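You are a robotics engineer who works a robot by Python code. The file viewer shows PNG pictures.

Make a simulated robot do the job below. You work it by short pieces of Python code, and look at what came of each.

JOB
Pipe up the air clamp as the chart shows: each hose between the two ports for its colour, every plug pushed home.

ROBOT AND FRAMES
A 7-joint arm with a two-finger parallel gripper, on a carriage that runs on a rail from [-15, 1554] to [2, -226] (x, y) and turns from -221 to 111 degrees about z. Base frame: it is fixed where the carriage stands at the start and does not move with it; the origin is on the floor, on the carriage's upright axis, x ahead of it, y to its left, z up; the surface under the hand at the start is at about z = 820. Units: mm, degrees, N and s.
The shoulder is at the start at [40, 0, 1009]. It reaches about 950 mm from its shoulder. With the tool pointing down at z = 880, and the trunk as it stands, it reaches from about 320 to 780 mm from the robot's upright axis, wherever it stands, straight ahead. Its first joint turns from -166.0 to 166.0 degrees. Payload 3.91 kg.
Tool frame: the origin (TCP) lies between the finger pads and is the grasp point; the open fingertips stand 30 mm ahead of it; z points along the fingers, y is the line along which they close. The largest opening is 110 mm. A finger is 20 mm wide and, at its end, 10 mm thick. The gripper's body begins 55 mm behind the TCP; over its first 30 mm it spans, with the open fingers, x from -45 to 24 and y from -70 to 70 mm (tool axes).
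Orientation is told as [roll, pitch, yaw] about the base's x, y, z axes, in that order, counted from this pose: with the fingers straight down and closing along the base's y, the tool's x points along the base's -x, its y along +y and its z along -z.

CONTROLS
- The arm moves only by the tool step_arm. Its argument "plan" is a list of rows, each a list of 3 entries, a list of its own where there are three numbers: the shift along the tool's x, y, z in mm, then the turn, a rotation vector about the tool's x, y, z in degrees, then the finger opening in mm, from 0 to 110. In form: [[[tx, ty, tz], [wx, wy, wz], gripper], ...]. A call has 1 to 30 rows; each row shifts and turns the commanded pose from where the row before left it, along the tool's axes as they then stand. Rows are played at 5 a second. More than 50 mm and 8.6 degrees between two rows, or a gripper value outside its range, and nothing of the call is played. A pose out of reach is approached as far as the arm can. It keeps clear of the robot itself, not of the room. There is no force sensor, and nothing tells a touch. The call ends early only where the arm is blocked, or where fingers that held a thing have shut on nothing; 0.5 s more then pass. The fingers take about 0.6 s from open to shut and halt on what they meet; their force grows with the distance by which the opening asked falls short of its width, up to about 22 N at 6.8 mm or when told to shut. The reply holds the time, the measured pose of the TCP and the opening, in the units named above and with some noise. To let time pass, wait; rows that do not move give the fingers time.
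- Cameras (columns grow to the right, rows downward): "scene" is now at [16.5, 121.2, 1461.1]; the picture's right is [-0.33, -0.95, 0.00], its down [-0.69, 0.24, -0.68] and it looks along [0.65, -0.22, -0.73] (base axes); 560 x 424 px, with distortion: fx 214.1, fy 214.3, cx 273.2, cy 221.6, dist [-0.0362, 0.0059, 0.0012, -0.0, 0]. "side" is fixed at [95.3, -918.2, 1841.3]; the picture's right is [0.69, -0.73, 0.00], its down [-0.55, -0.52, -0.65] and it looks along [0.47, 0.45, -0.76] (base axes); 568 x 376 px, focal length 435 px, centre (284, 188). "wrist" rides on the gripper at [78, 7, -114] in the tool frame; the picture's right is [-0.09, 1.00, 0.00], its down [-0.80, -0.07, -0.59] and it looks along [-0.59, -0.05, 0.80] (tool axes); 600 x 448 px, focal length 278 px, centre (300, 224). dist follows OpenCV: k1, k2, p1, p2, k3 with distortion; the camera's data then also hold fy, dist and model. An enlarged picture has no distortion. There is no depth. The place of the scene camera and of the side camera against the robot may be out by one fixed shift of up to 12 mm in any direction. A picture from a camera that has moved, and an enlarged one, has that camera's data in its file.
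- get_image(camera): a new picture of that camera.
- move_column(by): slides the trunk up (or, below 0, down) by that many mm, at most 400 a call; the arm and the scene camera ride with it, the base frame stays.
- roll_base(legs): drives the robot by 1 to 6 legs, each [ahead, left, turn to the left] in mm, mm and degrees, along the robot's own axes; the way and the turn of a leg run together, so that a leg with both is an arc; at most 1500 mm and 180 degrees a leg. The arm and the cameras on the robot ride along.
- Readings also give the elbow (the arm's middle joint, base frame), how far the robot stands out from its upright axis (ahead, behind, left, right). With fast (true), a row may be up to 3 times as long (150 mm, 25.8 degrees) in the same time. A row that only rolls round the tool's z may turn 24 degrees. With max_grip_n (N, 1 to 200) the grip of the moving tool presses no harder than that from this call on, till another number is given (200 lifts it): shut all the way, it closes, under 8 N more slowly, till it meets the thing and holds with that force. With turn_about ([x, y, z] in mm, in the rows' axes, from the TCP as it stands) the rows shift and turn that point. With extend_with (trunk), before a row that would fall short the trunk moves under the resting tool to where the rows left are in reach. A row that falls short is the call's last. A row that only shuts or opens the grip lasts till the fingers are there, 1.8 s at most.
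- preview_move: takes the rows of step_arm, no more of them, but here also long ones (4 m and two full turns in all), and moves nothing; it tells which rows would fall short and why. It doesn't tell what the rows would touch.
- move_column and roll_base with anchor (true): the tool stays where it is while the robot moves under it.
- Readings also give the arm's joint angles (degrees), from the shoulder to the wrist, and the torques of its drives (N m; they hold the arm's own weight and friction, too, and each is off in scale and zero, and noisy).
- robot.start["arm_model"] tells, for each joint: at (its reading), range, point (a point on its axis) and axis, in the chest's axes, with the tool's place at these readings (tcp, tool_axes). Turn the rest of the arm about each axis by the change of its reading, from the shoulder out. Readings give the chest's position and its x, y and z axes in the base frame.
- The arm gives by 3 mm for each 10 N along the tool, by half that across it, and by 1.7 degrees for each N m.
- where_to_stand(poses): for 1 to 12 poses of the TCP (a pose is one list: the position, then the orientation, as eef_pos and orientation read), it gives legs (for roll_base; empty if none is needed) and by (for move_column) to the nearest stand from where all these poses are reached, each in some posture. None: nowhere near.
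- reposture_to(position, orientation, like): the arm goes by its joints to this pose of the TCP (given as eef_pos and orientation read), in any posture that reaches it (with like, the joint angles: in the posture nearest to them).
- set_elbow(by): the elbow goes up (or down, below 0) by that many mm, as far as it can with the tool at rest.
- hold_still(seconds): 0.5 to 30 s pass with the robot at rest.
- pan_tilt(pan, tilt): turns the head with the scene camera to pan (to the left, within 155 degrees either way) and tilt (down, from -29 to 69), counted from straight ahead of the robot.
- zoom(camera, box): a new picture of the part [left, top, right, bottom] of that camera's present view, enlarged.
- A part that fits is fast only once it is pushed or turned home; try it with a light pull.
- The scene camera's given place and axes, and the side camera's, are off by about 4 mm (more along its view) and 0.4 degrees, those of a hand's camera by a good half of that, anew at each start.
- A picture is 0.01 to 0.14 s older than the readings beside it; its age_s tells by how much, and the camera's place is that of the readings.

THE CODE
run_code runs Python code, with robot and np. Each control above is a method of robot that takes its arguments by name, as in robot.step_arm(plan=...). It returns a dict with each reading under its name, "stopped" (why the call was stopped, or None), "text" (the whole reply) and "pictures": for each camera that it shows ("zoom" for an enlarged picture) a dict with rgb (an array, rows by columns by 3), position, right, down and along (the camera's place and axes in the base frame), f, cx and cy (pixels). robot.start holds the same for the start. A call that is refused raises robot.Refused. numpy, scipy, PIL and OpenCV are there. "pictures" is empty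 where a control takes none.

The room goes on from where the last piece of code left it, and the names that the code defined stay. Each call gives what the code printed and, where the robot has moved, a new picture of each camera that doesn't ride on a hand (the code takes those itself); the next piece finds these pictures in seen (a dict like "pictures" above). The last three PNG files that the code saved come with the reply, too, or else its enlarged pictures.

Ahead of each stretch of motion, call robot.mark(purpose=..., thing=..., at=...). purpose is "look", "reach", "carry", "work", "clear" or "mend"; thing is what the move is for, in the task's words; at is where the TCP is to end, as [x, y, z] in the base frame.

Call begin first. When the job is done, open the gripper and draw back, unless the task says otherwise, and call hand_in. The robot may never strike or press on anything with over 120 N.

Request:
begin()

```text
The code runs in /workdir/runs/start0.
time_s: 0.0
eef_pos: [490.8, 36.2, 1176.8]
orientation: [0.0, 0.1, 0.0]
gripper_width: 109.9
joint angles: [-0.6, 8.0, 4.4, 87.9, -0.6, 84.2, 5.1]
joint torques: [-1.32, -12.91, 2.31, -8.13, 0.03, -0.08, -0.2]
elbow: [127.4, 3.4, 1379.9]
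trunk travel left (down, up): [-454.0, 136.0]
robot x, y, heading: [1.3, -2.0, -0.0]
stands out: [536.0, 209.0, 1765.0, 437.0]
chest position: [0.5, -0.5, 1010.1]
chest axes: [[1.0, 0.0, 0.0], [0.0, 1.0, 0.0], [0.0, 0.0, 1.0]]
head pan, tilt: [-19.0, 46.9]
at 0 s; pictures: scene, side
```

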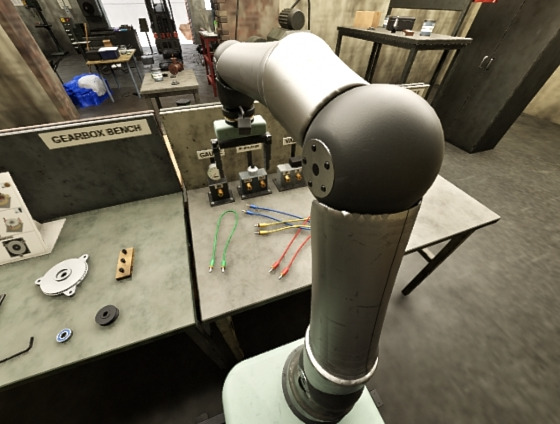

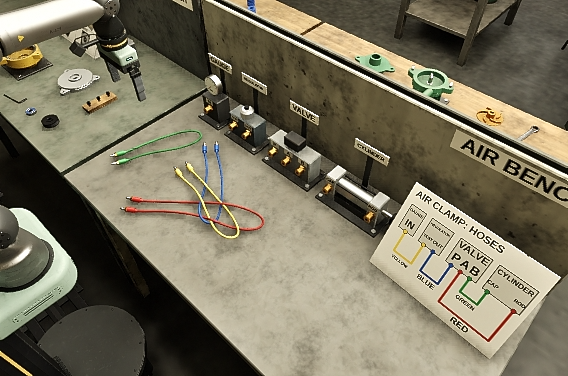

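```python
from PIL import Image
import cv2, json
print(robot.start.keys())
print(robot.start['arm_model'])
def sv(p,name):
    Image.fromarray(np.asarray(p['rgb']).astype(np.uint8)).save(name)
def Z(cam,box,name=None):
    r=robot.zoom(camera=cam,box=box)
    p=r['pictures']['zoom']
    if name: sv(p,name)
    return p
zc=Z('side',[365,175,565,365],'chart.png')
zd=Z('side',[190,45,410,245],'dev.png')
zh=Z('side',[95,110,285,250],'hoses.png')
print({k:(v if k!='rgb' else v.shape) for k,v in zd.items()})
```

```text
dict_keys(['stopped', 'text', 'time_s', 'eef_pos', 'orientation', 'gripper_width', 'joint angles', 'joint torques', 'elbow', 'trunk travel left (down, up)', 'robot x, y, heading', 'stands out', 'chest position', 'chest axes', 'head pan, tilt', 'pictures', 'arm_model'])
{'at': [-0.64, 7.96, 4.43, 87.91, -0.62, 84.15, 5.09], 'range': [[-164.0, 164.0], [-84.0, 118.0], [-147.0, 147.0], [2.0, 147.0], [-164.0, 164.0], [-115.0, 115.0], [-172.0, 172.0]], 'point': [[40.0, 0.0, -160.0], [40.0, 0.0, 0.0], [55.8, 0.2, 112.9], [129.9, 3.9, 371.1], [247.9, 14.0, 397.0], [490.5, 35.6, 372.1], [490.5, 35.6, 302.1]], 'axis': [[0.0, 0.0, -1.0], [-0.0113, 0.9999, 0.0], [0.1385, 0.0016, 0.9904], [-0.0876, 0.9961, 0.0107], [0.9909, 0.0883, -0.1018], [-0.0887, 0.9961, 0.0], [0.0001, 0.0, -1.0]], 'slides': [False, False, False, False, False, False, False], 'tcp': [490.5, 35.6, 167.1], 'tool_axes': [[-1.0, -0.0001, -0.0001], [-0.0001, 1.0, 0.0], [0.0001, 0.0, -1.0]]}
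{'position': array([  95.3, -918.2, 1841.3]), 'right': array([ 0.6878, -0.7259,  0.    ]), 'down': array([-0.5511, -0.5221, -0.651 ]), 'along': array([ 0.4726,  0.4477, -0.7591]), 'f': 817.8, 'cx': 253.9, 'cy': 268.8, 'age_s': 0.085, 'rgb': (376, 568, 3)}
at 0 s; pictures: chart.png, dev.png, hoses.png
```

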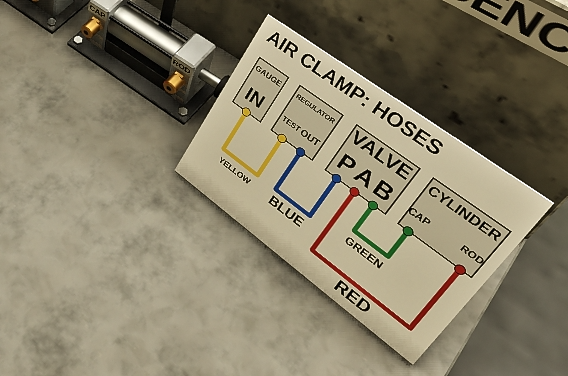

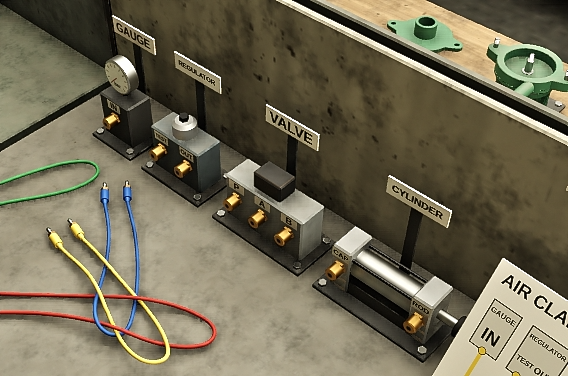

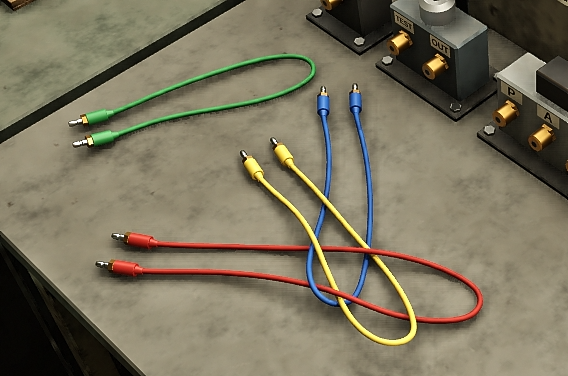

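```python
s1=Z('side',[195,85,285,155],'s1.png')
s2=Z('side',[255,130,345,195],'s2.png')
s3=Z('side',[310,165,400,240],'s3.png')
for p in (s1,s2,s3): print({k:(v if k!='rgb' else v.shape) for k,v in p.items()})
print({k:(v if k!='rgb' else v.shape) for k,v in robot.start['pictures']['scene'].items()})
```

```text
{'position': array([  95.3, -918.2, 1841.3]), 'right': array([ 0.6878, -0.7259,  0.    ]), 'down': array([-0.5511, -0.5221, -0.651 ]), 'along': array([ 0.4726,  0.4477, -0.7591]), 'f': 2336.5, 'cx': 520.3, 'cy': 553.3, 'age_s': 0.085, 'rgb': (376, 568, 3)}
{'position': array([  95.3, -918.2, 1841.3]), 'right': array([ 0.6878, -0.7259,  0.    ]), 'down': array([-0.5511, -0.5221, -0.651 ]), 'along': array([ 0.4726,  0.4477, -0.7591]), 'f': 2516.3, 'cx': 191.4, 'cy': 335.5, 'age_s': 0.085, 'rgb': (376, 568, 3)}
{'position': array([  95.3, -918.2, 1841.3]), 'right': array([ 0.6878, -0.7259,  0.    ]), 'down': array([-0.5511, -0.5221, -0.651 ]), 'along': array([ 0.4726,  0.4477, -0.7591]), 'f': 2180.8, 'cx': -71.9, 'cy': 115.3, 'age_s': 0.085, 'rgb': (376, 568, 3)}
{'position': array([  16.5,  121.2, 1461.1]), 'right': array([-0.325 , -0.9457,  0.    ]), 'down': array([-0.6908,  0.2374, -0.6829]), 'along': array([ 0.6458, -0.222 , -0.7305]), 'f': 214.1, 'cx': 273.2, 'cy': 221.6, 'fy': 214.3, 'dist': array([-0.0362,  0.0059,  0.0012, -0.    ,  0.    ]), 'model': 'radial', 'age_s': 0.024, 'rgb': (424, 560, 3)}
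at 0 s; pictures: s1.png, s2.png, s3.png
```

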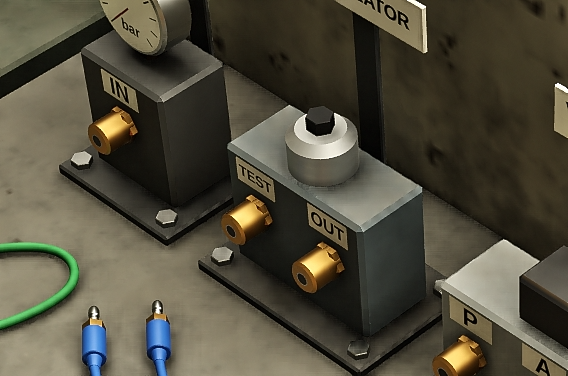

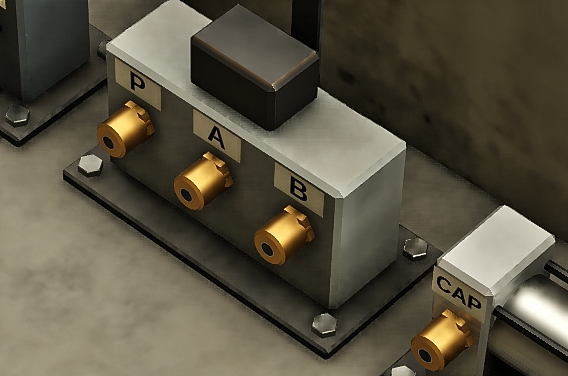

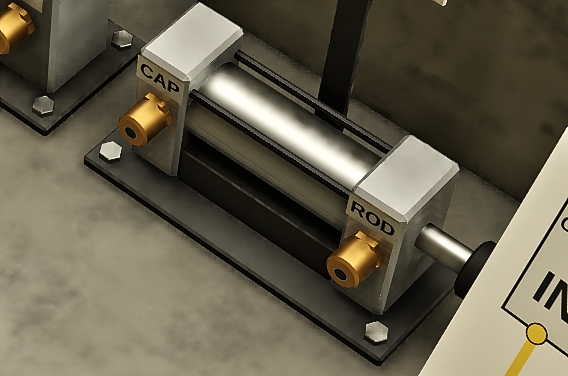

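```python
c1=Z('scene',[200,140,310,215],'c1.png')
c2=Z('scene',[195,195,320,290],'c2.png')
w0=robot.get_image(camera='wrist')['pictures']['wrist']; sv(w0,'w0.png')
for p in (c1,c2,w0): print({k:(v if k!='rgb' else v.shape) for k,v in p.items()})
```

```text
{'position': array([  16.5,  121.2, 1461.1]), 'right': array([-0.325 , -0.9457,  0.    ]), 'down': array([-0.6908,  0.2374, -0.6829]), 'along': array([ 0.6458, -0.222 , -0.7305]), 'f': 1079.8, 'cx': 373.0, 'cy': 434.5, 'age_s': 0.024, 'rgb': (420, 560, 3)}
{'position': array([  16.5,  121.2, 1461.1]), 'right': array([-0.325 , -0.9457,  0.    ]), 'down': array([-0.6908,  0.2374, -0.6829]), 'along': array([ 0.6458, -0.222 , -0.7305]), 'f': 941.5, 'cx': 349.7, 'cy': 117.5, 'age_s': 0.024, 'rgb': (420, 560, 3)}
{'position': array([ 412. ,   41.9, 1289.9]), 'right': array([8.89e-02, 9.96e-01, 2.00e-04]), 'down': array([ 0.8014, -0.0717,  0.5939]), 'along': array([ 0.5915, -0.0527, -0.8046]), 'f': 277.5, 'cx': 300.0, 'cy': 224.0, 'age_s': 0.035, 'rgb': (448, 600, 3)}
at 0 s; pictures: c1.png, c2.png, w0.png
```

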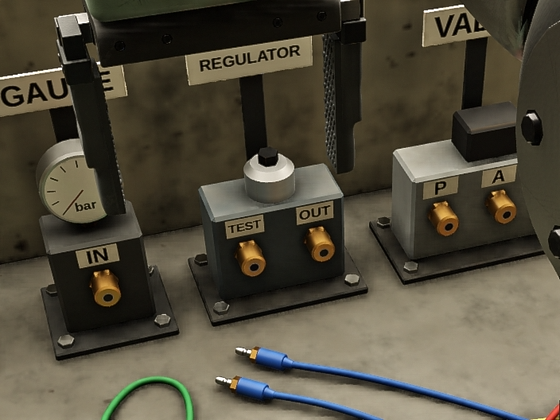

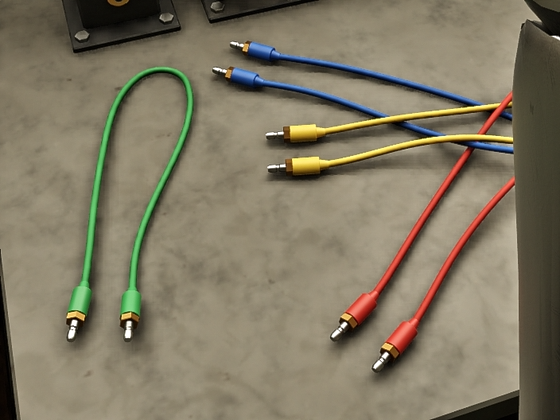

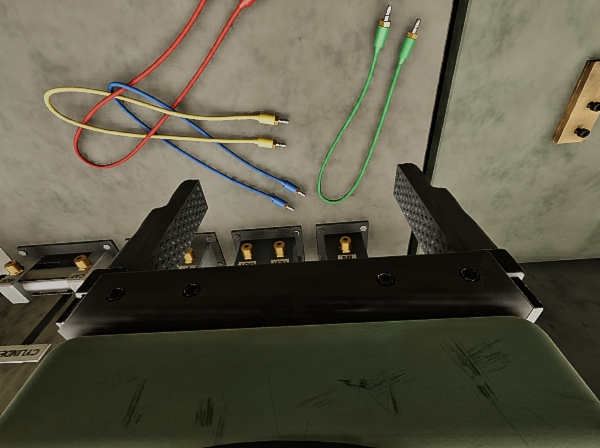

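```python
w1=Z('wrist',[230,215,380,275],'w1.png')
w2=Z('wrist',[230,100,330,220],'w2.png')
w3=Z('wrist',[30,60,230,200],'w3.png')
def ray(p,u,v):
    d=np.array(p['along'])+(u-p['cx'])/p['f']*np.array(p['right'])+(v-p['cy'])/p.get('fy',p['f'])*np.array(p['down'])
    return np.array(p['position'],float), d/np.linalg.norm(d)
def onz(p,u,v,z):
    o,d=ray(p,u,v); return o+d*(z-o[2])/d[2]
def proj(p,X):
    D=np.asarray(X,float)-np.array(p['position']); zz=D@np.array(p['along'])
    return np.stack([p['cx']+p['f']*(D@np.array(p['right']))/zz, p['cy']+p.get('fy',p['f'])*(D@np.array(p['down']))/zz],-1)
def tri(*obs):
    A=np.zeros((3,3));b=np.zeros(3);R=[]
    for p,u,v in obs:
        o,d=ray(p,u,v);M=np.eye(3)-np.outer(d,d);A+=M;b+=M@o;R.append((o,M))
    X=np.linalg.solve(A,b)
    return X.round(1),[round(float(np.linalg.norm(M@(X-o))),1) for o,M in R]
np.set_printoptions(suppress=True,precision=3,linewidth=150)
print('IN',tri((s1,98,141),(c1,106,297)))
print('TEST',tri((s1,232,232),(c1,253,267)))
print('OUT',tri((s1,303,279),(c1,323,253)))
print('P',tri((s2,109,143),(c1,448,227)))
print('A',tri((s2,187,194),(c1,507,214)))
```

```text
IN (array([774.2, 103.8, 861.1]), [0.9, 0.9])
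TEST (array([774. , -26.5, 861.2]), [0.2, 0.2])
OUT (array([774.1, -91.2, 861.4]), [0.6, 0.6])
P (array([ 774.3, -212.4,  861.4]), [0.9, 0.9])
A (array([ 774. , -271.5,  863. ]), [1.3, 1.3])
at 0 s; pictures: w1.png, w2.png, w3.png
```

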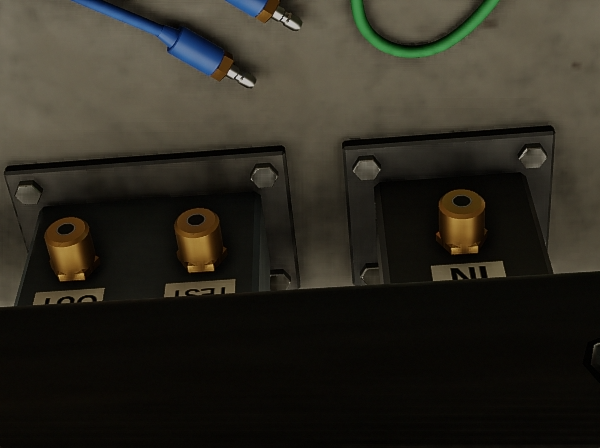

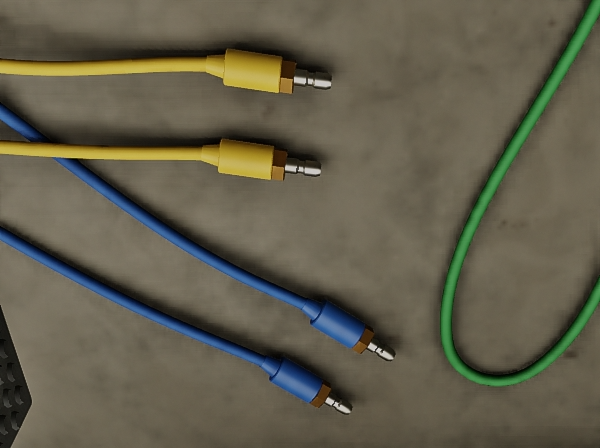

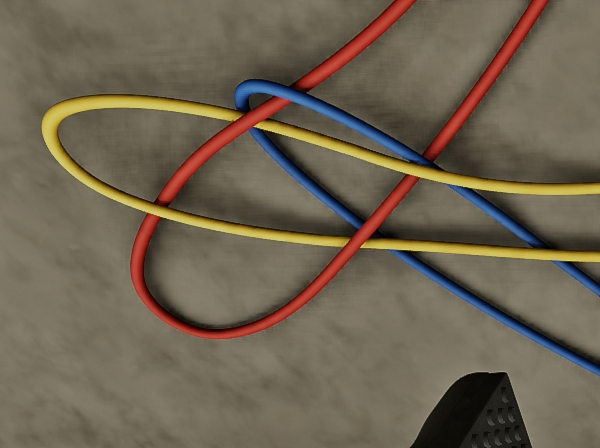

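```python
w4=Z('wrist',[90,70,190,150],'w4.png')
s4=Z('side',[185,185,275,245],'s4.png')
w5=Z('wrist',[340,0,440,75],'w5.png')
print('IN',tri((s1,98,141),(c1,106,297),(w1,461,201)), onz(w1,461,201,861))
print('TEST',tri((s1,232,232),(c1,253,267),(w1,196,219)),onz(w1,196,219,861))
print('OUT',tri((s1,303,279),(c1,323,253),(w1,66,229)),onz(w1,66,229,861))
```

```text
IN (array([773.2, 102.4, 861.8]), [0.4, 2.0, 1.8]) [773.174 100.668 861.   ]
TEST (array([771.6, -29.2, 863.5]), [0.5, 3.3, 3.4]) [773.085 -33.025 861.   ]
OUT (array([770.9, -94.4, 864.8]), [1.2, 4.1, 4.2]) [ 773.817 -100.008  861.   ]
at 0 s; pictures: w4.png, s4.png, w5.png
```

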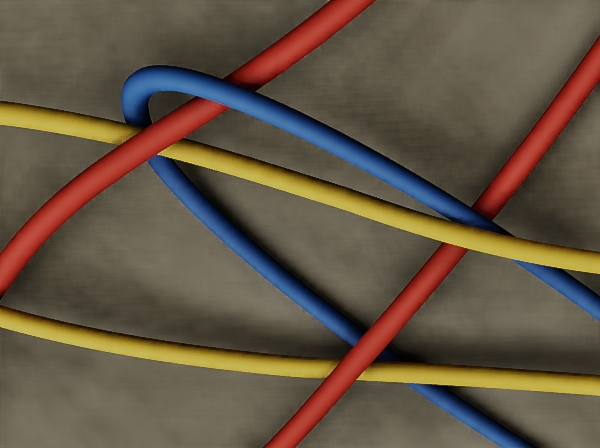

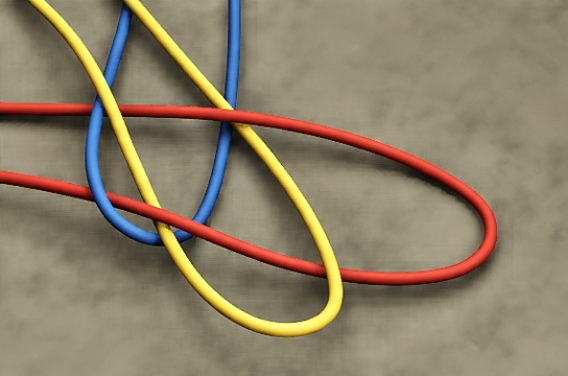

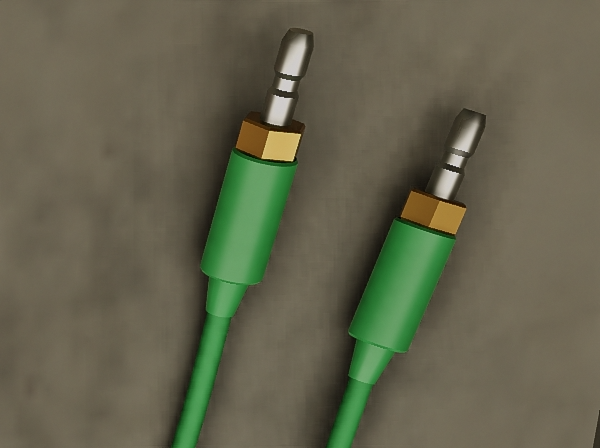

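```python
import time
s5=Z('side',[100,140,195,215],'s5.png')
s6=Z('side',[160,130,255,190],'s6.png')
c3=Z('scene',[200,225,295,290],'c3.png')
```

```text
at 0 s; pictures: s5.png, s6.png, c3.png
```

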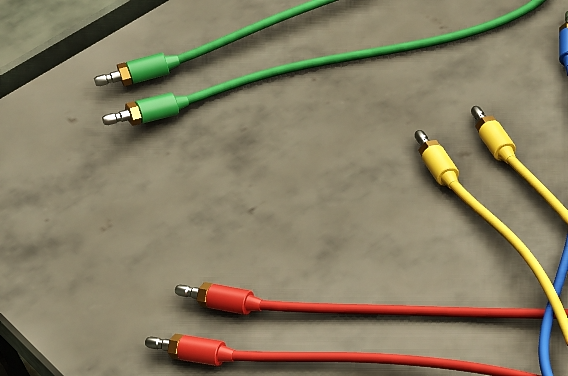

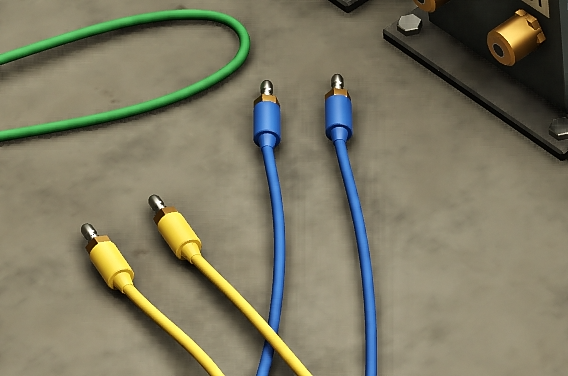

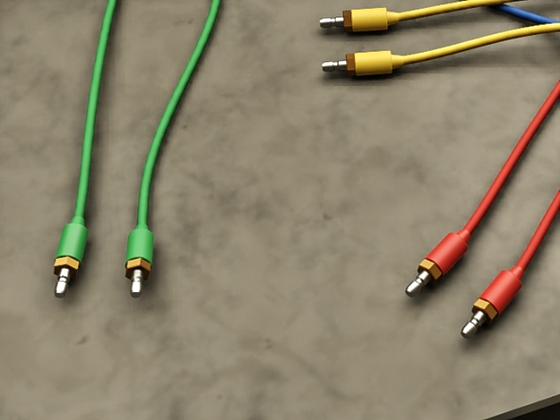

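```python
w6=Z('wrist',[0,230,120,300],'w6.png')
w7=Z('wrist',[140,160,260,280],'w7.png')
w8=Z('wrist',[370,150,490,270],'w8.png')
```

```text
at 0 s; pictures: w6.png, w7.png, w8.png
```

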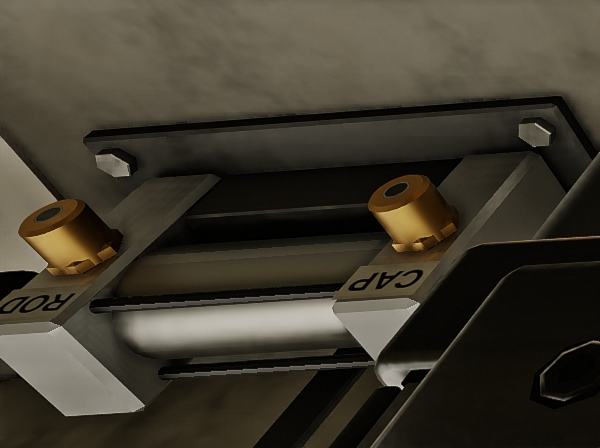

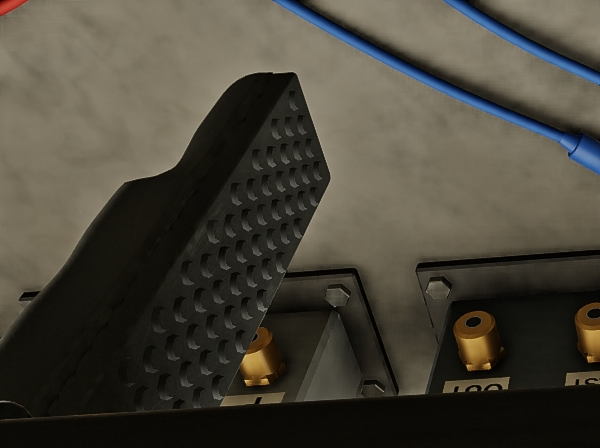

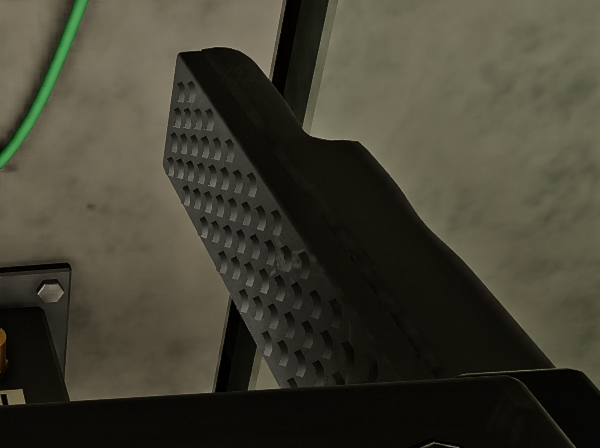

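```python
from scipy.spatial.transform import Rotation as Rot
from scipy.optimize import least_squares
R0=np.diag([-1.,1,-1])
def ori2R(o): return Rot.from_euler('xyz',o,degrees=True).as_matrix()@R0
def R2ori(R): return Rot.from_matrix(R@R0.T).as_euler('xyz',degrees=True)
def corr(p,dp,dr):
    q=dict(p); Rm=Rot.from_rotvec(np.radians(dr)).as_matrix()
    q['position']=np.array(p['position'])+dp
    for k in('right','down','along'): q[k]=Rm@np.array(p[k])
    return q
obs={
'IN':[('s',s1,98,141),('c',c1,106,297),('w',w1,461,201)],
'TEST':[('s',s1,232,232),('c',c1,253,267),('w',w1,196,219)],
'OUT':[('s',s1,303,279),('c',c1,323,253),('w',w1,66,229)],
'P':[('s',s2,109,143),('c',c1,448,227)],
'A':[('s',s2,187,194),('c',c1,507,214)],
'CAP':[('s',s3,131,132),('w',w6,396,190)],
'ROD':[('s',s3,341,274),('w',w6,48,214)],
'b1':[('s',s1,81,159),('c',c1,66,341),('w',w1,533,156)],
'b2':[('s',s1,166,216),('c',c1,162,319),('w',w1,366,168)],
'b3':[('s',s1,222,254),('c',c1,221,306),('w',w1,263,176)],
'b4':[('s',s1,358,348),('c',c1,352,279),('w',w1,27,192)],
'b5':[('s',s2,90,163),('c',c1,411,266),('w',w7,337,297)],
'b6':[('s',s3,110,149),('w',w6,534,134)],
'b7':[('s',s3,376,330),('w',w6,113,164)],
'g1':[('s',s5,95,80),('c',c3,60,294),('w',w5,475,113)],
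'g2':[('s',s5,104,120),('c',c3,136,294),('w',w5,301,32)],
'y1':[('s',s6,86,226),('c',c3,323,67),('w',w2,331,81)],
'y2':[('s',s6,154,198),('c',c3,321,23),('w',w2,321,169)],
'u1':[('s',s6,267,84),('c',c2,213,69),('w',w2,393,357)],
'u2':[('s',s6,337,78),('c',c2,231,44),('w',w2,351,410)],
'r1':[('s',s5,177,289),('c',c3,409,293)],
'r2':[('s',s5,147,342),('c',c3,465,333)],
}
names=list(obs)
X0=np.array([tri(*[o[1:] for o in obs[n]])[0] for n in names])
def res(x):
    sh=x[:3]; P={'s':(x[3:6]+sh,x[6:9]),'c':(x[9:12]+sh,x[12:15]),'w':(x[15:18],x[18:21])}
    X=x[21:].reshape(-1,3); r=[]
    for i,n in enumerate(names):
        for c,p,u,v in obs[n]:
            r+=list((proj(corr(p,*P[c]),X[i])-[u,v])/1.0)
    r+=list(sh/7)+list(x[3:6]/3)+list(x[6:9]/.3)+list(x[9:12]/3)+list(x[12:15]/.3)+list(x[15:18]/1.5)+list(x[18:21]/.2)
    return np.array(r)
sol=least_squares(res,np.r_[np.zeros(21),X0.ravel()])
x=sol.x;print(x[:21].reshape(-1,3),np.sqrt(np.mean(sol.fun**2)))
for n,X in zip(names,x[21:].reshape(-1,3)): print(n,X.round(1))
CC={'side':(x[3:6]+x[:3],x[6:9]),'scene':(x[9:12]+x[:3],x[12:15])}
# finger tips in the wrist camera
Rt=ori2R(robot.start['orientation']);Pt=np.array(robot.start['eef_pos'])
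for sy,p in((-55,w7),(55,w8)):
    for sx in(10,-10): print(sx,sy,proj(p,Pt+Rt@[sx,sy,30]))
r=robot.get_image(camera='wrist'); print(r['text']); print(r.keys())
```

```text
[[-5.74   0.684  5.115]
 [-1.681  0.457  0.011]
 [ 0.286  0.105  0.039]
 [ 0.627 -0.332  0.928]
 [-0.262 -0.132 -0.138]
 [ 0.264 -0.031 -0.235]
 [-0.001  0.047  0.174]] 0.41504055322878924
IN [756.8  99.4 879.8]
TEST [757.6 -28.6 879.1]
OUT [758.1 -92.6 879.3]
P [ 758.9 -212.2  878.4]
A [ 758.8 -270.6  879.9]
CAP [ 760.2 -435.2  879.8]
ROD [ 761.  -585.1  879.4]
b1 [768.9 142.2 833. ]
b2 [769.5  56.1 833.4]
b3 [770.2   2.1 833.2]
b4 [ 770.8 -123.5  832.3]
b5 [ 772.1 -182.1  832.4]
b6 [ 773.4 -411.4  833. ]
b7 [ 774.9 -606.9  832.3]
g1 [425.2 198.9 834.2]
g2 [407.7 157.8 839.2]
y1 [544.   11.4 828.3]
y2 [583.    2.3 827.5]
u1 [684.6  27.8 827.3]
u2 [715.3   2.8 827. ]
r1 [363.3  10.9 830.2]
r2 [328.8 -10.8 830.2]
10 -55 [318.985  72.539]
-10 -55 [354.359 181.154]
10 55 [187.913  50.306]
-10 55 [172.259 167.019]
taken
dict_keys(['stopped', 'text', 'taken', 'pictures'])
at 0 s; pictures: none, as the robot has not moved
```

```python
for i in range(4):
    p=robot.get_image(camera='wrist')['pictures']['wrist']; print(p['position'],p['right']*100,p['along']*100)
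print(Rt.T@(p['position']-Pt),Rt.T@p['right'],Rt.T@p['down'],Rt.T@p['along'])
def topview(p,z=824,xr=(250,900),yr=(-700,300),s=1.0):
    xs=np.arange(xr[1],xr[0],-1/s); ys=np.arange(yr[1],yr[0],-1/s)
    G=np.stack(list(np.meshgrid(xs,ys,indexing='ij'))+[np.full((len(xs),len(ys)),z)],-1)
    uv=proj(p,G).astype(np.float32)-0.5
    im=cv2.remap(np.asarray(p['rgb']).astype(np.uint8),uv[...,0],uv[...,1],cv2.INTER_CUBIC)
    for X in range(int(np.ceil(xr[0]/100)*100),xr[1],100):
        r_=int((xr[1]-X)*s); cv2.line(im,(0,r_),(im.shape[1],r_),(200,200,200),1); cv2.putText(im,str(X),(2,r_-2),0,0.4,(255,255,255))
    for Y in range(int(np.ceil(yr[0]/100)*100),yr[1],100):
        c_=int((yr[1]-Y)*s); cv2.line(im,(c_,0),(c_,im.shape[0]),(200,200,200),1); cv2.putText(im,str(Y),(c_+2,12),0,0.4,(255,255,255))
    return im
sa=Z('side',[100,90,390,270]); 
Image.fromarray(topview(corr(sa,*CC['side']))).save('top.png')
g5=Z('side',[105,135,165,175],'g5.png')
r5=Z('side',[112,185,172,225],'r5.png')
```

```text
[ 412.    41.9 1289.9] [ 8.89 99.6   0.02] [ 59.15  -5.27 -80.46]
[ 412.    41.9 1289.9] [ 8.89 99.6   0.02] [ 59.15  -5.27 -80.46]
[ 412.    41.9 1289.9] [ 8.89 99.6   0.02] [ 59.15  -5.27 -80.46]
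[ 412.    41.9 1289.9] [ 8.89 99.6   0.02] [ 59.15  -5.27 -80.46]
[  78.997    5.7   -112.962] [-0.089  0.996 -0.   ] [-0.8   -0.072 -0.595] [-0.593 -0.053  0.804]
at 0 s; pictures: top.png, g5.png, r5.png
```

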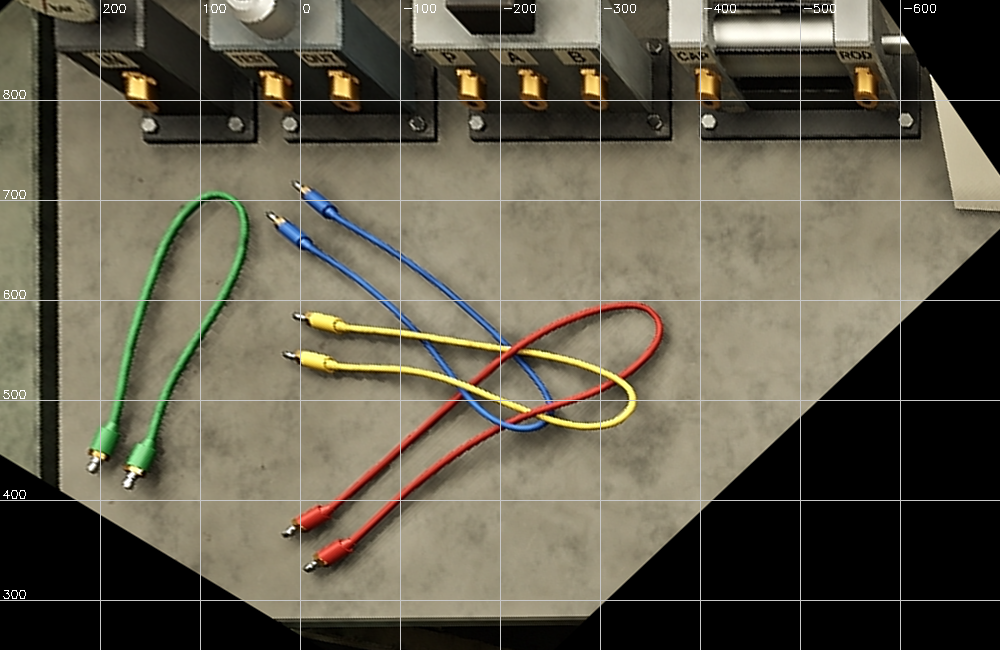

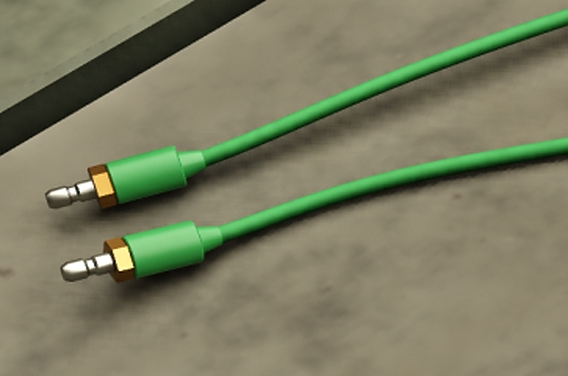

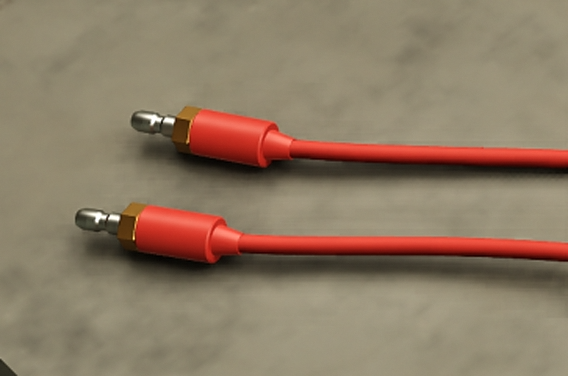

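```python
from scipy.ndimage import map_coordinates, gaussian_filter
def unit(v): v=np.asarray(v,float); return v/np.linalg.norm(v)
def hd2ax(h,p): h,p=np.radians([h,p]); return np.array([np.cos(h)*np.cos(p),np.sin(h)*np.cos(p),np.sin(p)])
def ax2hd(a): return np.degrees([np.arctan2(a[1],a[0]),np.arcsin(a[2]/np.linalg.norm(a))])
S=lambda p:corr(p,*CC['side'])
C=lambda p:corr(p,*CC['scene'])
W0=lambda p:corr(p,x[15:18],x[18:21])
for nm,t,r_ in (('g1',[(S(g5),47,199),(W0(w5),475,112),(C(c3),60,294)],[(S(g5),204,157),(W0(w5),363,378),(C(c3),79,217)]),
               ('g2',[(S(g5),63,271),(W0(w5),301,31),(C(c3),136,294)],[(S(g5),220,234),(W0(w5),219,313),(C(c3),142,225)]),
               ('y1',[(S(s6),86,226),(W0(w2),331,81),(C(c3),323,67)],[(S(s6),129,290),(W0(w2),207,64),(C(c3),403,60)]),
               ('y2',[(S(s6),154,198),(W0(w2),321,169),(C(c3),321,23)],[(S(s6),196,259),(W0(w2),203,153),(C(c3),398,16)]),
               ('u1',[(S(s6),267,84),(W0(w2),393,357),(C(c2),213,69)],[(S(s6),268,149),(W0(w2),303,304),(C(c2),265,83)]),
               ('u2',[(S(s6),337,78),(W0(w2),351,410),(C(c2),231,44)],[(S(s6),340,142),(W0(w2),265,362),(C(c2),281,57)])):
    T,e1=tri(*t);B,e2=tri(*r_); print(nm,T,B,e1,e2,np.linalg.norm(T-B).round(1),ax2hd(T-B))
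def big(p,box,k=3):
    im=np.asarray(p['rgb']).astype(np.uint8)[box[1]:box[3],box[0]:box[2]]
    return cv2.resize(im,None,fx=k,fy=k,interpolation=cv2.INTER_CUBIC)
Image.fromarray(big(w2,[190,30,350,200],5)).save('b.png')
print(w2['f'],np.linalg.norm(w2['position']-[540,-20,828]))
```

```text
g1 [424.9 198.9 834. ] [475.8 181.6 830. ] [0.1, 0.1, 0.0] [0.4, 0.6, 0.4] 53.9 [161.228   4.255]
g2 [407.5 157.7 839.8] [459.2 146.8 827.9] [0.2, 0.1, 0.2] [0.4, 0.2, 0.5] 54.2 [168.095  12.693]
y1 [544.   11.4 828.2] [532.5 -41.3 827. ] [0.7, 0.3, 0.5] [0.2, 0.2, 0.3] 54.0 [77.69   1.274]
y2 [583.    2.1 827.5] [570.7 -50.2 827.8] [0.5, 0.5, 0.5] [0.3, 0.3, 0.5] 53.7 [76.766 -0.32 ]
u1 [684.6  27.7 827.5] [649.9 -14.8 828.1] [0.5, 0.3, 0.3] [0.4, 0.5, 0.9] 54.9 [50.769 -0.627]
u2 [715.1   2.5 827.2] [681.4 -39.2 827.4] [0.3, 0.7, 0.6] [0.5, 1.2, 1.6] 53.6 [51.056 -0.214]
1036.0 483.28792660276554
at 0 s; pictures: b.png
```

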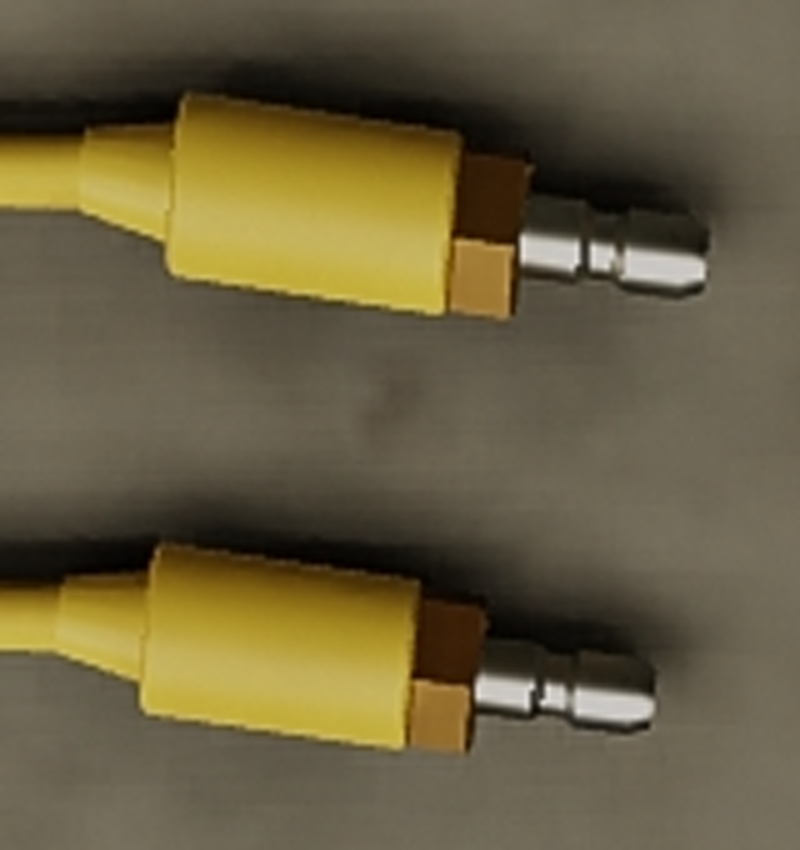

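```python
lib=r'''
# ---- models: profile (s, r), s runs backward from the front (tip / port face)
def plug_model(d=None):
    D=dict(rn=3.5,Ln=16,Lh=22,Lb=46,rb=7.5,Lr=54,r1=5.,r2=3.6,ch=2.5,rt=2.4); D.update(d or {})
    prof=[(0,D['rt']),(D['ch'],D['rn']),(D['Ln'],D['rn']),(D['Ln']+.01,7.4),(D['Lh'],7.4),(D['Lh']+.01,D['rb']),(D['Lb'],D['rb']),(D['Lb']+.01,D['r1']),(D['Lr'],D['r2']),(D['Lr']+.01,3),(75,3)]
    limbs=[(3,D['rn'],6.5,D['rn'],4),(11,D['rn'],15,D['rn'],4),(D['Lh']+1,D['rb'],D['Lb']-1,D['rb'],14),(D['Lb'],D['r1'],D['Lr'],D['r2'],6)]
    circ=[(0,D['rt'],16,'sil'),(D['Lh'],D['rb'],30,'all'),(D['Lb'],D['rb'],30,'sil')]
    return prof,limbs,circ
def port_model(d=None):
    D=dict(rh=4.,ro=10.,L=20,ch=1.); D.update(d or {})
    prof=[(0.02,D['ro']-D['ch']),(D['ch'],D['ro']),(D['L'],D['ro'])]
    limbs=[(2,D['ro'],D['L']-4,D['ro'],10)]
    circ=[(0,D['rh'],28,'all'),(D['ch'],D['ro'],36,'sil'),(0,D['ro']-D['ch'],36,'sil')]
    return prof,limbs,circ
def mpoints(model,T,a,cam):
    prof,limbs,circ=model; o=np.array(cam['position']); P=[];TG=[];K=[]
    v=o-T; e1=unit(v-(v@a)*a); e2=np.cross(a,e1); dp=v@e1
    for s0,r0,s1,r1,n in limbs:
        k=(r1-r0)/(s1-s0); c=np.clip((r0+k*(-(v@a)-s0))/dp,-1,1); sn=np.sqrt(1-c*c)
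        for sg in(1,-1):
            u=c*e1+sg*sn*e2
            for t in np.linspace(.05,.95,n):
                s=s0+t*(s1-s0); P.append(T-s*a+(r0+k*(s-s0))*u); TG.append(-a+k*u);K.append(0)
    for s,r,n,kind in circ:
        for t in np.arange(n)*2*np.pi/n:
            u=np.cos(t)*e1+np.sin(t)*e2; P.append(T-s*a+r*u); TG.append(np.cross(a,u));K.append(1 if kind=='sil' else 0)
    return np.array(P),np.array(TG),np.array(K)
def inside(prof,T,a,Q,m=0.06):
    D=Q-T; s=-(D@a); r=np.linalg.norm(D+s[...,None]*a,axis=-1); pr=np.array(prof)
    return r<np.interp(s,pr[:,0],pr[:,1],left=0,right=0)-m
def visible(model,T,a,cam,P,K,occ=None):
    o=np.array(cam['position']); d=o-P; d/=np.linalg.norm(d,axis=1)[:,None]; ts=np.arange(.25,40,.25)
    Q=P[:,None]+d[:,None]*ts[None,:,None]
    vis=~inside(model[0],T,a,Q).any(1)
    back=inside(model[0],T,a,P[:,None]-d[:,None]*ts[None,:,None]).any(1)
    vis&=~((K==1)&back)
    if occ is not None: vis&=~occ(P[:,None]+d[:,None]*np.arange(-12,100,.5)[None,:,None]).any(1)
    return vis
def edges(model,T,a,cam,rng_mm,occ=None,minpx=2.5):
    P,TG,K=mpoints(model,T,a,cam); vis=visible(model,T,a,cam,P,K,occ)
    uv=proj(cam,P); t=proj(cam,P+TG*.1)-uv; t/=np.linalg.norm(t,axis=1)[:,None]; n=np.c_[-t[:,1],t[:,0]]
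    sc=cam['f']/((T-cam['position'])@cam['along']); R=max(minpx,rng_mm*sc)
    im=np.sqrt(np.asarray(cam['rgb'],float)+8)*16; H,W=im.shape[:2]
    vis&=(uv[:,0]>R+2)&(uv[:,0]<W-R-2)&(uv[:,1]>R+2)&(uv[:,1]<H-R-2)
    ks=np.arange(-R-2,R+2.01,.25); pr=0
    for off in(-1.5,0,1.5):
        Q=uv[:,None]+n[:,None]*ks[None,:,None]+t[:,None]*off-PIXOFF
        pr=pr+np.stack([map_coordinates(im[...,c],[Q[...,1],Q[...,0]],order=1,mode='nearest') for c in range(3)],-1)/3
    from scipy.ndimage import gaussian_filter1d
    g=gaussian_filter1d(pr,3,axis=1,order=1)*4
    gm=g.mean(-1,keepdims=True); G=np.sqrt(gm[...,0]**2+3*((g-gm)**2).sum(-1))
    Gw=G*np.exp(-.5*(ks/(R*1.2))**2); Gw[:,np.abs(ks)>R]=0
    pk=(G>=np.roll(G,1,1))&(G>=np.roll(G,-1,1)); Gw*=pk
    j=Gw.argmax(1); st=Gw.max(1); vis&=st>1.5
    return dict(idx=np.where(vis)[0],q=(uv+n*ks[j][:,None])[vis],n=n[vis],w=np.minimum(1,st[vis]/8),sc=sc)
PIXOFF=0.5
def fit(model,T,hp,cams,rngs=(2.5,1.5,.8,.5),occ=None,prior=None,free=(1,1,1,1,1)):
    x0=np.r_[T,hp].astype(float); fr=np.array(free,bool); xx=x0.copy()
    for rg in rngs:
        E=[edges(model,xx[:3],hd2ax(*xx[3:]),c,rg,occ) for c in cams]
        def f(z):
            y=xx.copy(); y[fr]=z; a=hd2ax(*y[3:]); r=[]
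            for c,e in zip(cams,E):
                P=mpoints(model,y[:3],a,c)[0][e['idx']]
                r.append(((proj(c,P)-e['q'])*e['n']).sum(1)*e['w']*c.get('wt',1))
            if prior: r.append(np.atleast_1d(prior(y[:3],a)))
            return np.concatenate(r)
        s=least_squares(f,xx[fr],loss='soft_l1' if rg>1 else 'cauchy',f_scale=.6); xx[fr]=s.x
    return xx[:3],xx[3:],dict(E=E,med=float(np.median(np.abs(s.fun))),n=len(s.fun))
def overlay(items,cam,size=500,pad=25):
    U=[]
    for model,T,hp in items:
        a=hd2ax(*hp); P,TG,K=mpoints(model,T,a,cam); U.append(proj(cam,P[visible(model,T,a,cam,P,K)]))
    U=np.vstack(U); c=(U.min(0)+U.max(0))/2; h=(U.max(0)-U.min(0)).max()/2+pad; k=size/(2*h)
    M=np.array([[k,0,-k*(c[0]-h-PIXOFF)],[0,k,-k*(c[1]-h-PIXOFF)]])
    im=cv2.warpAffine(np.asarray(cam['rgb']).astype(np.uint8),M,(size,size),flags=cv2.INTER_CUBIC)
    im=(255*(im/255.)**.75).astype(np.uint8)
    for u in (U-(c-h))*k: cv2.circle(im,(int(round(u[0])),int(round(u[1]))),1,(255,0,255),-1)
    return im
def save(name,*ims): Image.fromarray(np.hstack(ims)).save(name)
def zoom_at(cam,X,half_mm=45):
    full=robot.get_image(camera=cam)['pictures'][cam]
    c=full if cam=='wrist' else corr(full,*CC[cam])
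    uv=proj(c,X); H,W=full['rgb'].shape[:2]
    if 'dist' in full:
        n=(uv-[full['cx'],full['cy']])/full['f']; r2=n@n; uv=n*(1+full['dist'][0]*r2+full['dist'][1]*r2*r2)*full['f']+[full['cx'],full['cy']]
    hh=max(H/12,half_mm*full['f']/((X-c['position'])@c['along'])); hw=hh*W/H
    u=np.clip(uv[0],hw,W-hw);v=np.clip(uv[1],hh,H-hh)
    return Z(cam,[int(round(u-hw)),int(round(v-hh)),int(round(u+hw)),int(round(v+hh))])
'''
exec(lib)
PM=plug_model()
plugs={}
ims=[]
for nm,T,hp,cams in (('y1',[544,11.4,828],[77.7,0],[S(s6),W0(w2),C(c3)]),('y2',[583,2.1,827.5],[76.8,0],[S(s6),W0(w2),C(c3)]),
   ('u1',[684.6,27.7,827.5],[50.8,0],[S(s6),W0(w2),C(c2)]),('u2',[715.1,2.5,827.2],[51,0],[S(s6),W0(w2),C(c2)]),
   ('g1',[424.9,198.9,834],[161,4],[S(g5),W0(w5),C(c3)]),('g2',[407.5,157.7,839.8],[168,12.7],[S(g5),W0(w5),C(c3)]),
   ('r1',[363.3,10.9,830],[120,0],[S(r5),C(c3)]),('r2',[328.8,-10.8,830],[120,0],[S(r5),C(c3)])):
    T,hp,inf=fit(PM,T,hp,cams); plugs[nm]=(T,hp); print(nm,T,hp,inf['med'],inf['n'])
    if nm in('g2','u2','r1'): save(nm+'.png',*[overlay([(PM,T,hp)],c,400,12) for c in cams])
```

```text
y1 [544.407  11.545 827.5  ] [76.978  0.113] 0.27278252548001813 266
y2 [582.786   2.431 827.351] [77.172  0.064] 0.2945482918718047 266
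u1 [684.12   27.775 827.435] [50.787 -1.275] 0.48152782353428614 262
u2 [715.056   2.528 827.199] [50.834 -1.339] 0.4348320226051803 262
g1 [424.712 199.4   832.569] [161.604   5.013] 0.25361482313457656 265
g2 [406.961 158.101 838.722] [168.338  13.072] 0.2506004449298126 246
r1 [363.161  11.138 829.774] [122.771   3.43 ] 0.2881715822095765 178
r2 [328.522 -10.165 829.396] [124.087   2.787] 0.29570657108765164 178
at 0 s; pictures: u2.png, g2.png, r1.png
```

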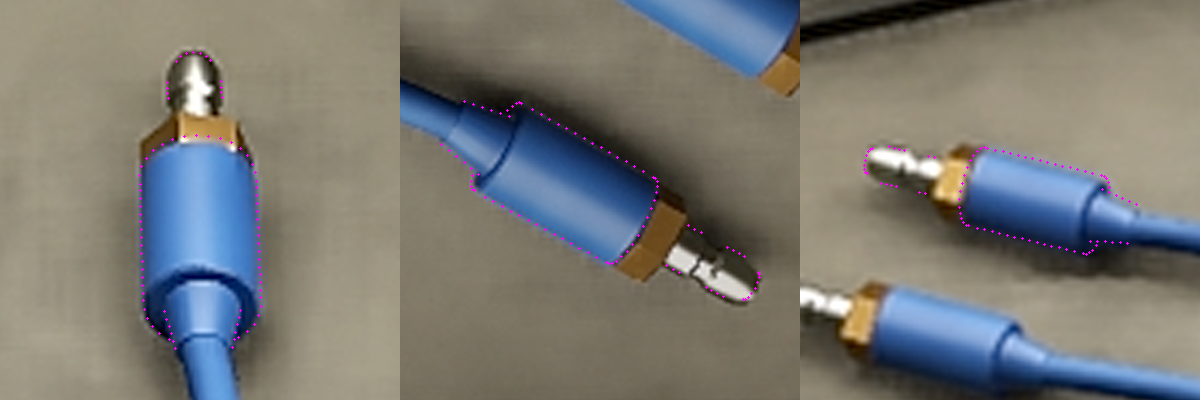

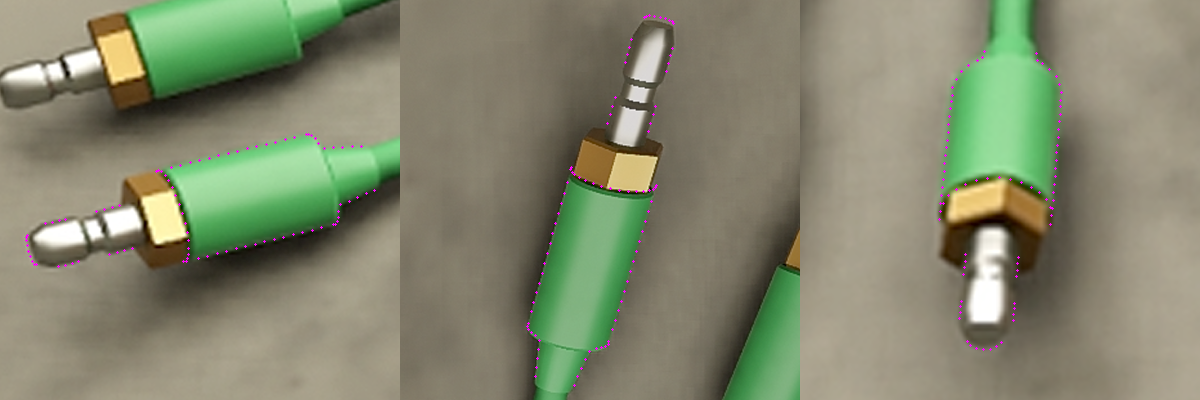

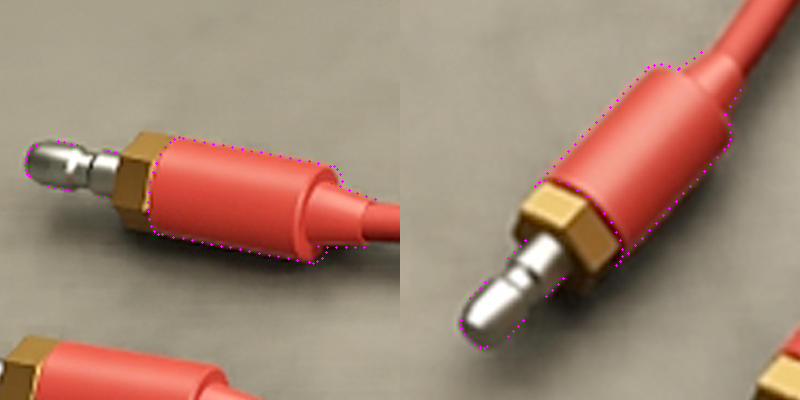

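```python
lib2=r'''
from scipy.interpolate import PchipInterpolator
def TR(yaw,tilt): return Rot.from_euler('z',yaw,degrees=True).as_matrix()@Rot.from_euler('y',-tilt,degrees=True).as_matrix()@R0
def rows_from(poses,P=None,R=None):
    P=CP.copy() if P is None else P; R=CR.copy() if R is None else R; rows=[]
    for p,r,g in poses:
        rows.append([[float(v) for v in R.T@(p-P)],[float(v) for v in np.degrees(Rot.from_matrix(R.T@r).as_rotvec())],float(g)]); P,R=p,r
    return rows
def path(wps,g=None,step=35,astep=7.,ease=True,P=None,R=None):
    # smooth way through (pos,R) waypoints
    Ps=[CP if P is None else P]+[np.asarray(w[0],float) for w in wps]; Rs=[CR if R is None else R]+[w[1] for w in wps]
    q=[Rot.from_matrix(r).as_quat() for r in Rs]
    for i in range(1,len(q)):
        if q[i]@q[i-1]<0:q[i]=-q[i]
    d=[max(np.linalg.norm(Ps[i+1]-Ps[i])/step,np.degrees(Rot.from_matrix(Rs[i].T@Rs[i+1]).magnitude())/astep,1e-3) for i in range(len(wps))]
    t=np.r_[0,np.cumsum(d)]; F=PchipInterpolator(t,np.c_[np.array(Ps),np.array(q)])
    tt=np.linspace(0,t[-1],600); V=F(tt); RR=Rot.from_quat(V[:,3:])
    ds=np.maximum(np.linalg.norm(np.diff(V[:,:3],axis=0),axis=1)/step,np.degrees((RR[:-1].inv()*RR[1:]).magnitude())/astep)+1e-9
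    s=np.r_[0,np.cumsum(ds)]; n=int(np.ceil(s[-1]-1e-3))
    if ease and n>=2: n+=1; wv=np.ones(n); wv[0]=wv[-1]=.5
    else: wv=np.ones(max(n,1))
    u=np.cumsum(wv)/wv.sum(); V=F(np.interp(u*s[-1],s,tt)); g=CG if g is None else g
    return [(v[:3],Rot.from_quat(v[3:]).as_matrix(),CG+(g-CG)*min(1,ui*1.5)) for v,ui in zip(V,u)]
LOG=[]
def play(poses,**kw):
    global CP,CR,CG,last
    for i in range(0,len(poses),30):
        ch=poses[i:i+30]; r=robot.step_arm(plan=rows_from(ch),**kw); CP,CR,CG=np.array(ch[-1][0]),ch[-1][1],ch[-1][2]; last=r
        e=np.array(r['eef_pos'])-CP; er=np.degrees(Rot.from_matrix(ori2R(r['orientation'])@CR.T).as_rotvec())
        LOG.append((CP.copy(),CR.copy(),r))
        print('t',r['time_s'],'cmd',CP.round(1),'err',e.round(1),er.round(2),'grip',r['gripper_width'],'stopped',r['stopped'],'tq',r['joint torques'])
        if r['stopped'] or np.linalg.norm(e)>8: print(r['text']); raise RuntimeError('move ended short')
    return r
def prev(wps):
    r=robot.preview_move(plan=rows_from([(np.asarray(p,float),R,CG) for p,R in wps])); print(r['text'])
def grasp_pose(T,hp,tilt=15,s=33.,clr=1.5,table=820.):
    a=hd2ax(*hp); G=T-s*a; R=TR(hp[0],tilt)
    ztip=table+clr+10*abs(np.sin(np.radians(tilt)))
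    tipc=G+R[:,2]*(G[2]-ztip)/np.cos(np.radians(tilt))
    return tipc-30*R[:,2],R
'''
exec(lib2)
CP=np.array([490.5,35.6,1176.3]);CR=R0.copy();CG=110.
print(tri((S(s1),229,148),(C(c1),203,195)),tri((S(s1),361,231),(C(c1),341,176)))
Pg,Rg=grasp_pose(*plugs['u2']); print(Pg,R2ori(Rg))
prev([(Pg+[0,0,50],Rg),(Pg,Rg),(Pg+[0,0,50],Rg),([705,-212,904],TR(0,15)),([738,-212,904],TR(0,15)),([736,99,904],TR(0,15))])
```

```text
(array([787. ,  -2.4, 928.2]), [12.0, 12.0]) (array([ 784. , -122.3,  928.5]), [7.2, 7.2])
[689.973 -28.264 853.066] [  0.    -15.     50.834]
every row is in reach
at 0 s; pictures: scene, side
```

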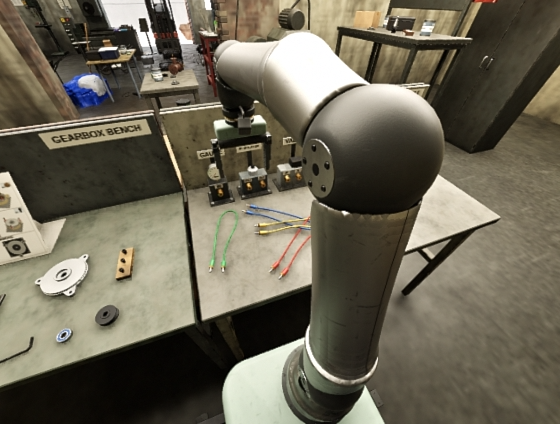

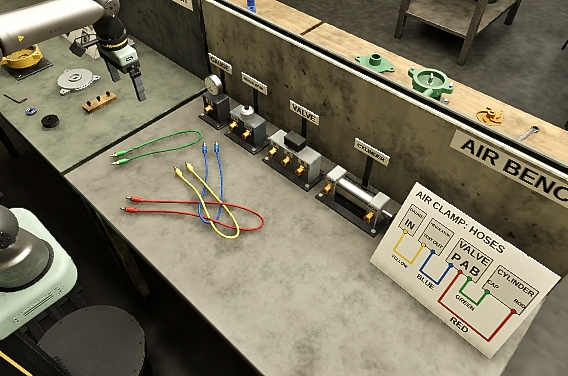

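```python
robot.mark(purpose='reach',thing='blue hose plug',at=[float(v) for v in Pg])
Ph=Pg-55*Rg[:,2]
r=play(path([(Pg-130*Rg[:,2]+[-15,0,0],TR(45,13)),(Ph,Rg)],g=32,step=42))
print(r['text'])
wf=robot.get_image(camera='wrist')['pictures']['wrist']; sv(wf,'wf.png')
print(CR.T@(wf['position']-CP),CR.T@wf['right'],CR.T@wf['along'])
T,hp=plugs['u2']
h1=zoom_at('wrist',T-27*hd2ax(*hp),45); sv(h1,'h1.png')
h1f=zoom_at('wrist',CP+30*CR[:,2],25); sv(h1f,'h1f.png')
```

```text
t 2.8 cmd [681.  -39.3 906.2] err [-0.8  0.5 -0.8] [ 0.03 -0.28  0.01] grip 31.5 stopped None tq [-1.65, -22.95, 3.45, -7.38, 0.24, -0.35, -0.19]
time_s: 2.8
eef_pos: [680.2, -38.8, 905.4]
orientation: [-0.2, -15.2, 50.9]
gripper_width: 31.5
joint angles: [15.0, 43.4, 11.8, 79.1, 6.1, 50.0, -61.3]
joint torques: [-1.65, -22.95, 3.45, -7.38, 0.24, -0.35, -0.19]
elbow: [319.4, -64.7, 1260.1]
joints allow a turn about the tool's z of: [260.0, -150.0]
trunk travel left (down, up): [-454.0, 136.0]
robot x, y, heading: [1.3, -2.0, -0.0]
stands out: [729.0, 209.0, 1765.0, 437.0]
chest position: [0.4, -0.5, 1010.2]
chest axes: [[1.0, 0.0, 0.0001], [0.0, 1.0, 0.0], [-0.0001, 0.0, 1.0]]
head pan, tilt: [-19.0, 46.9]
[  77.877    7.2   -113.74 ] [-0.089  0.996 -0.   ] [-0.595 -0.053  0.802]
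at 3 s; pictures: scene, side, wf.png, h1.png, h1f.png
```

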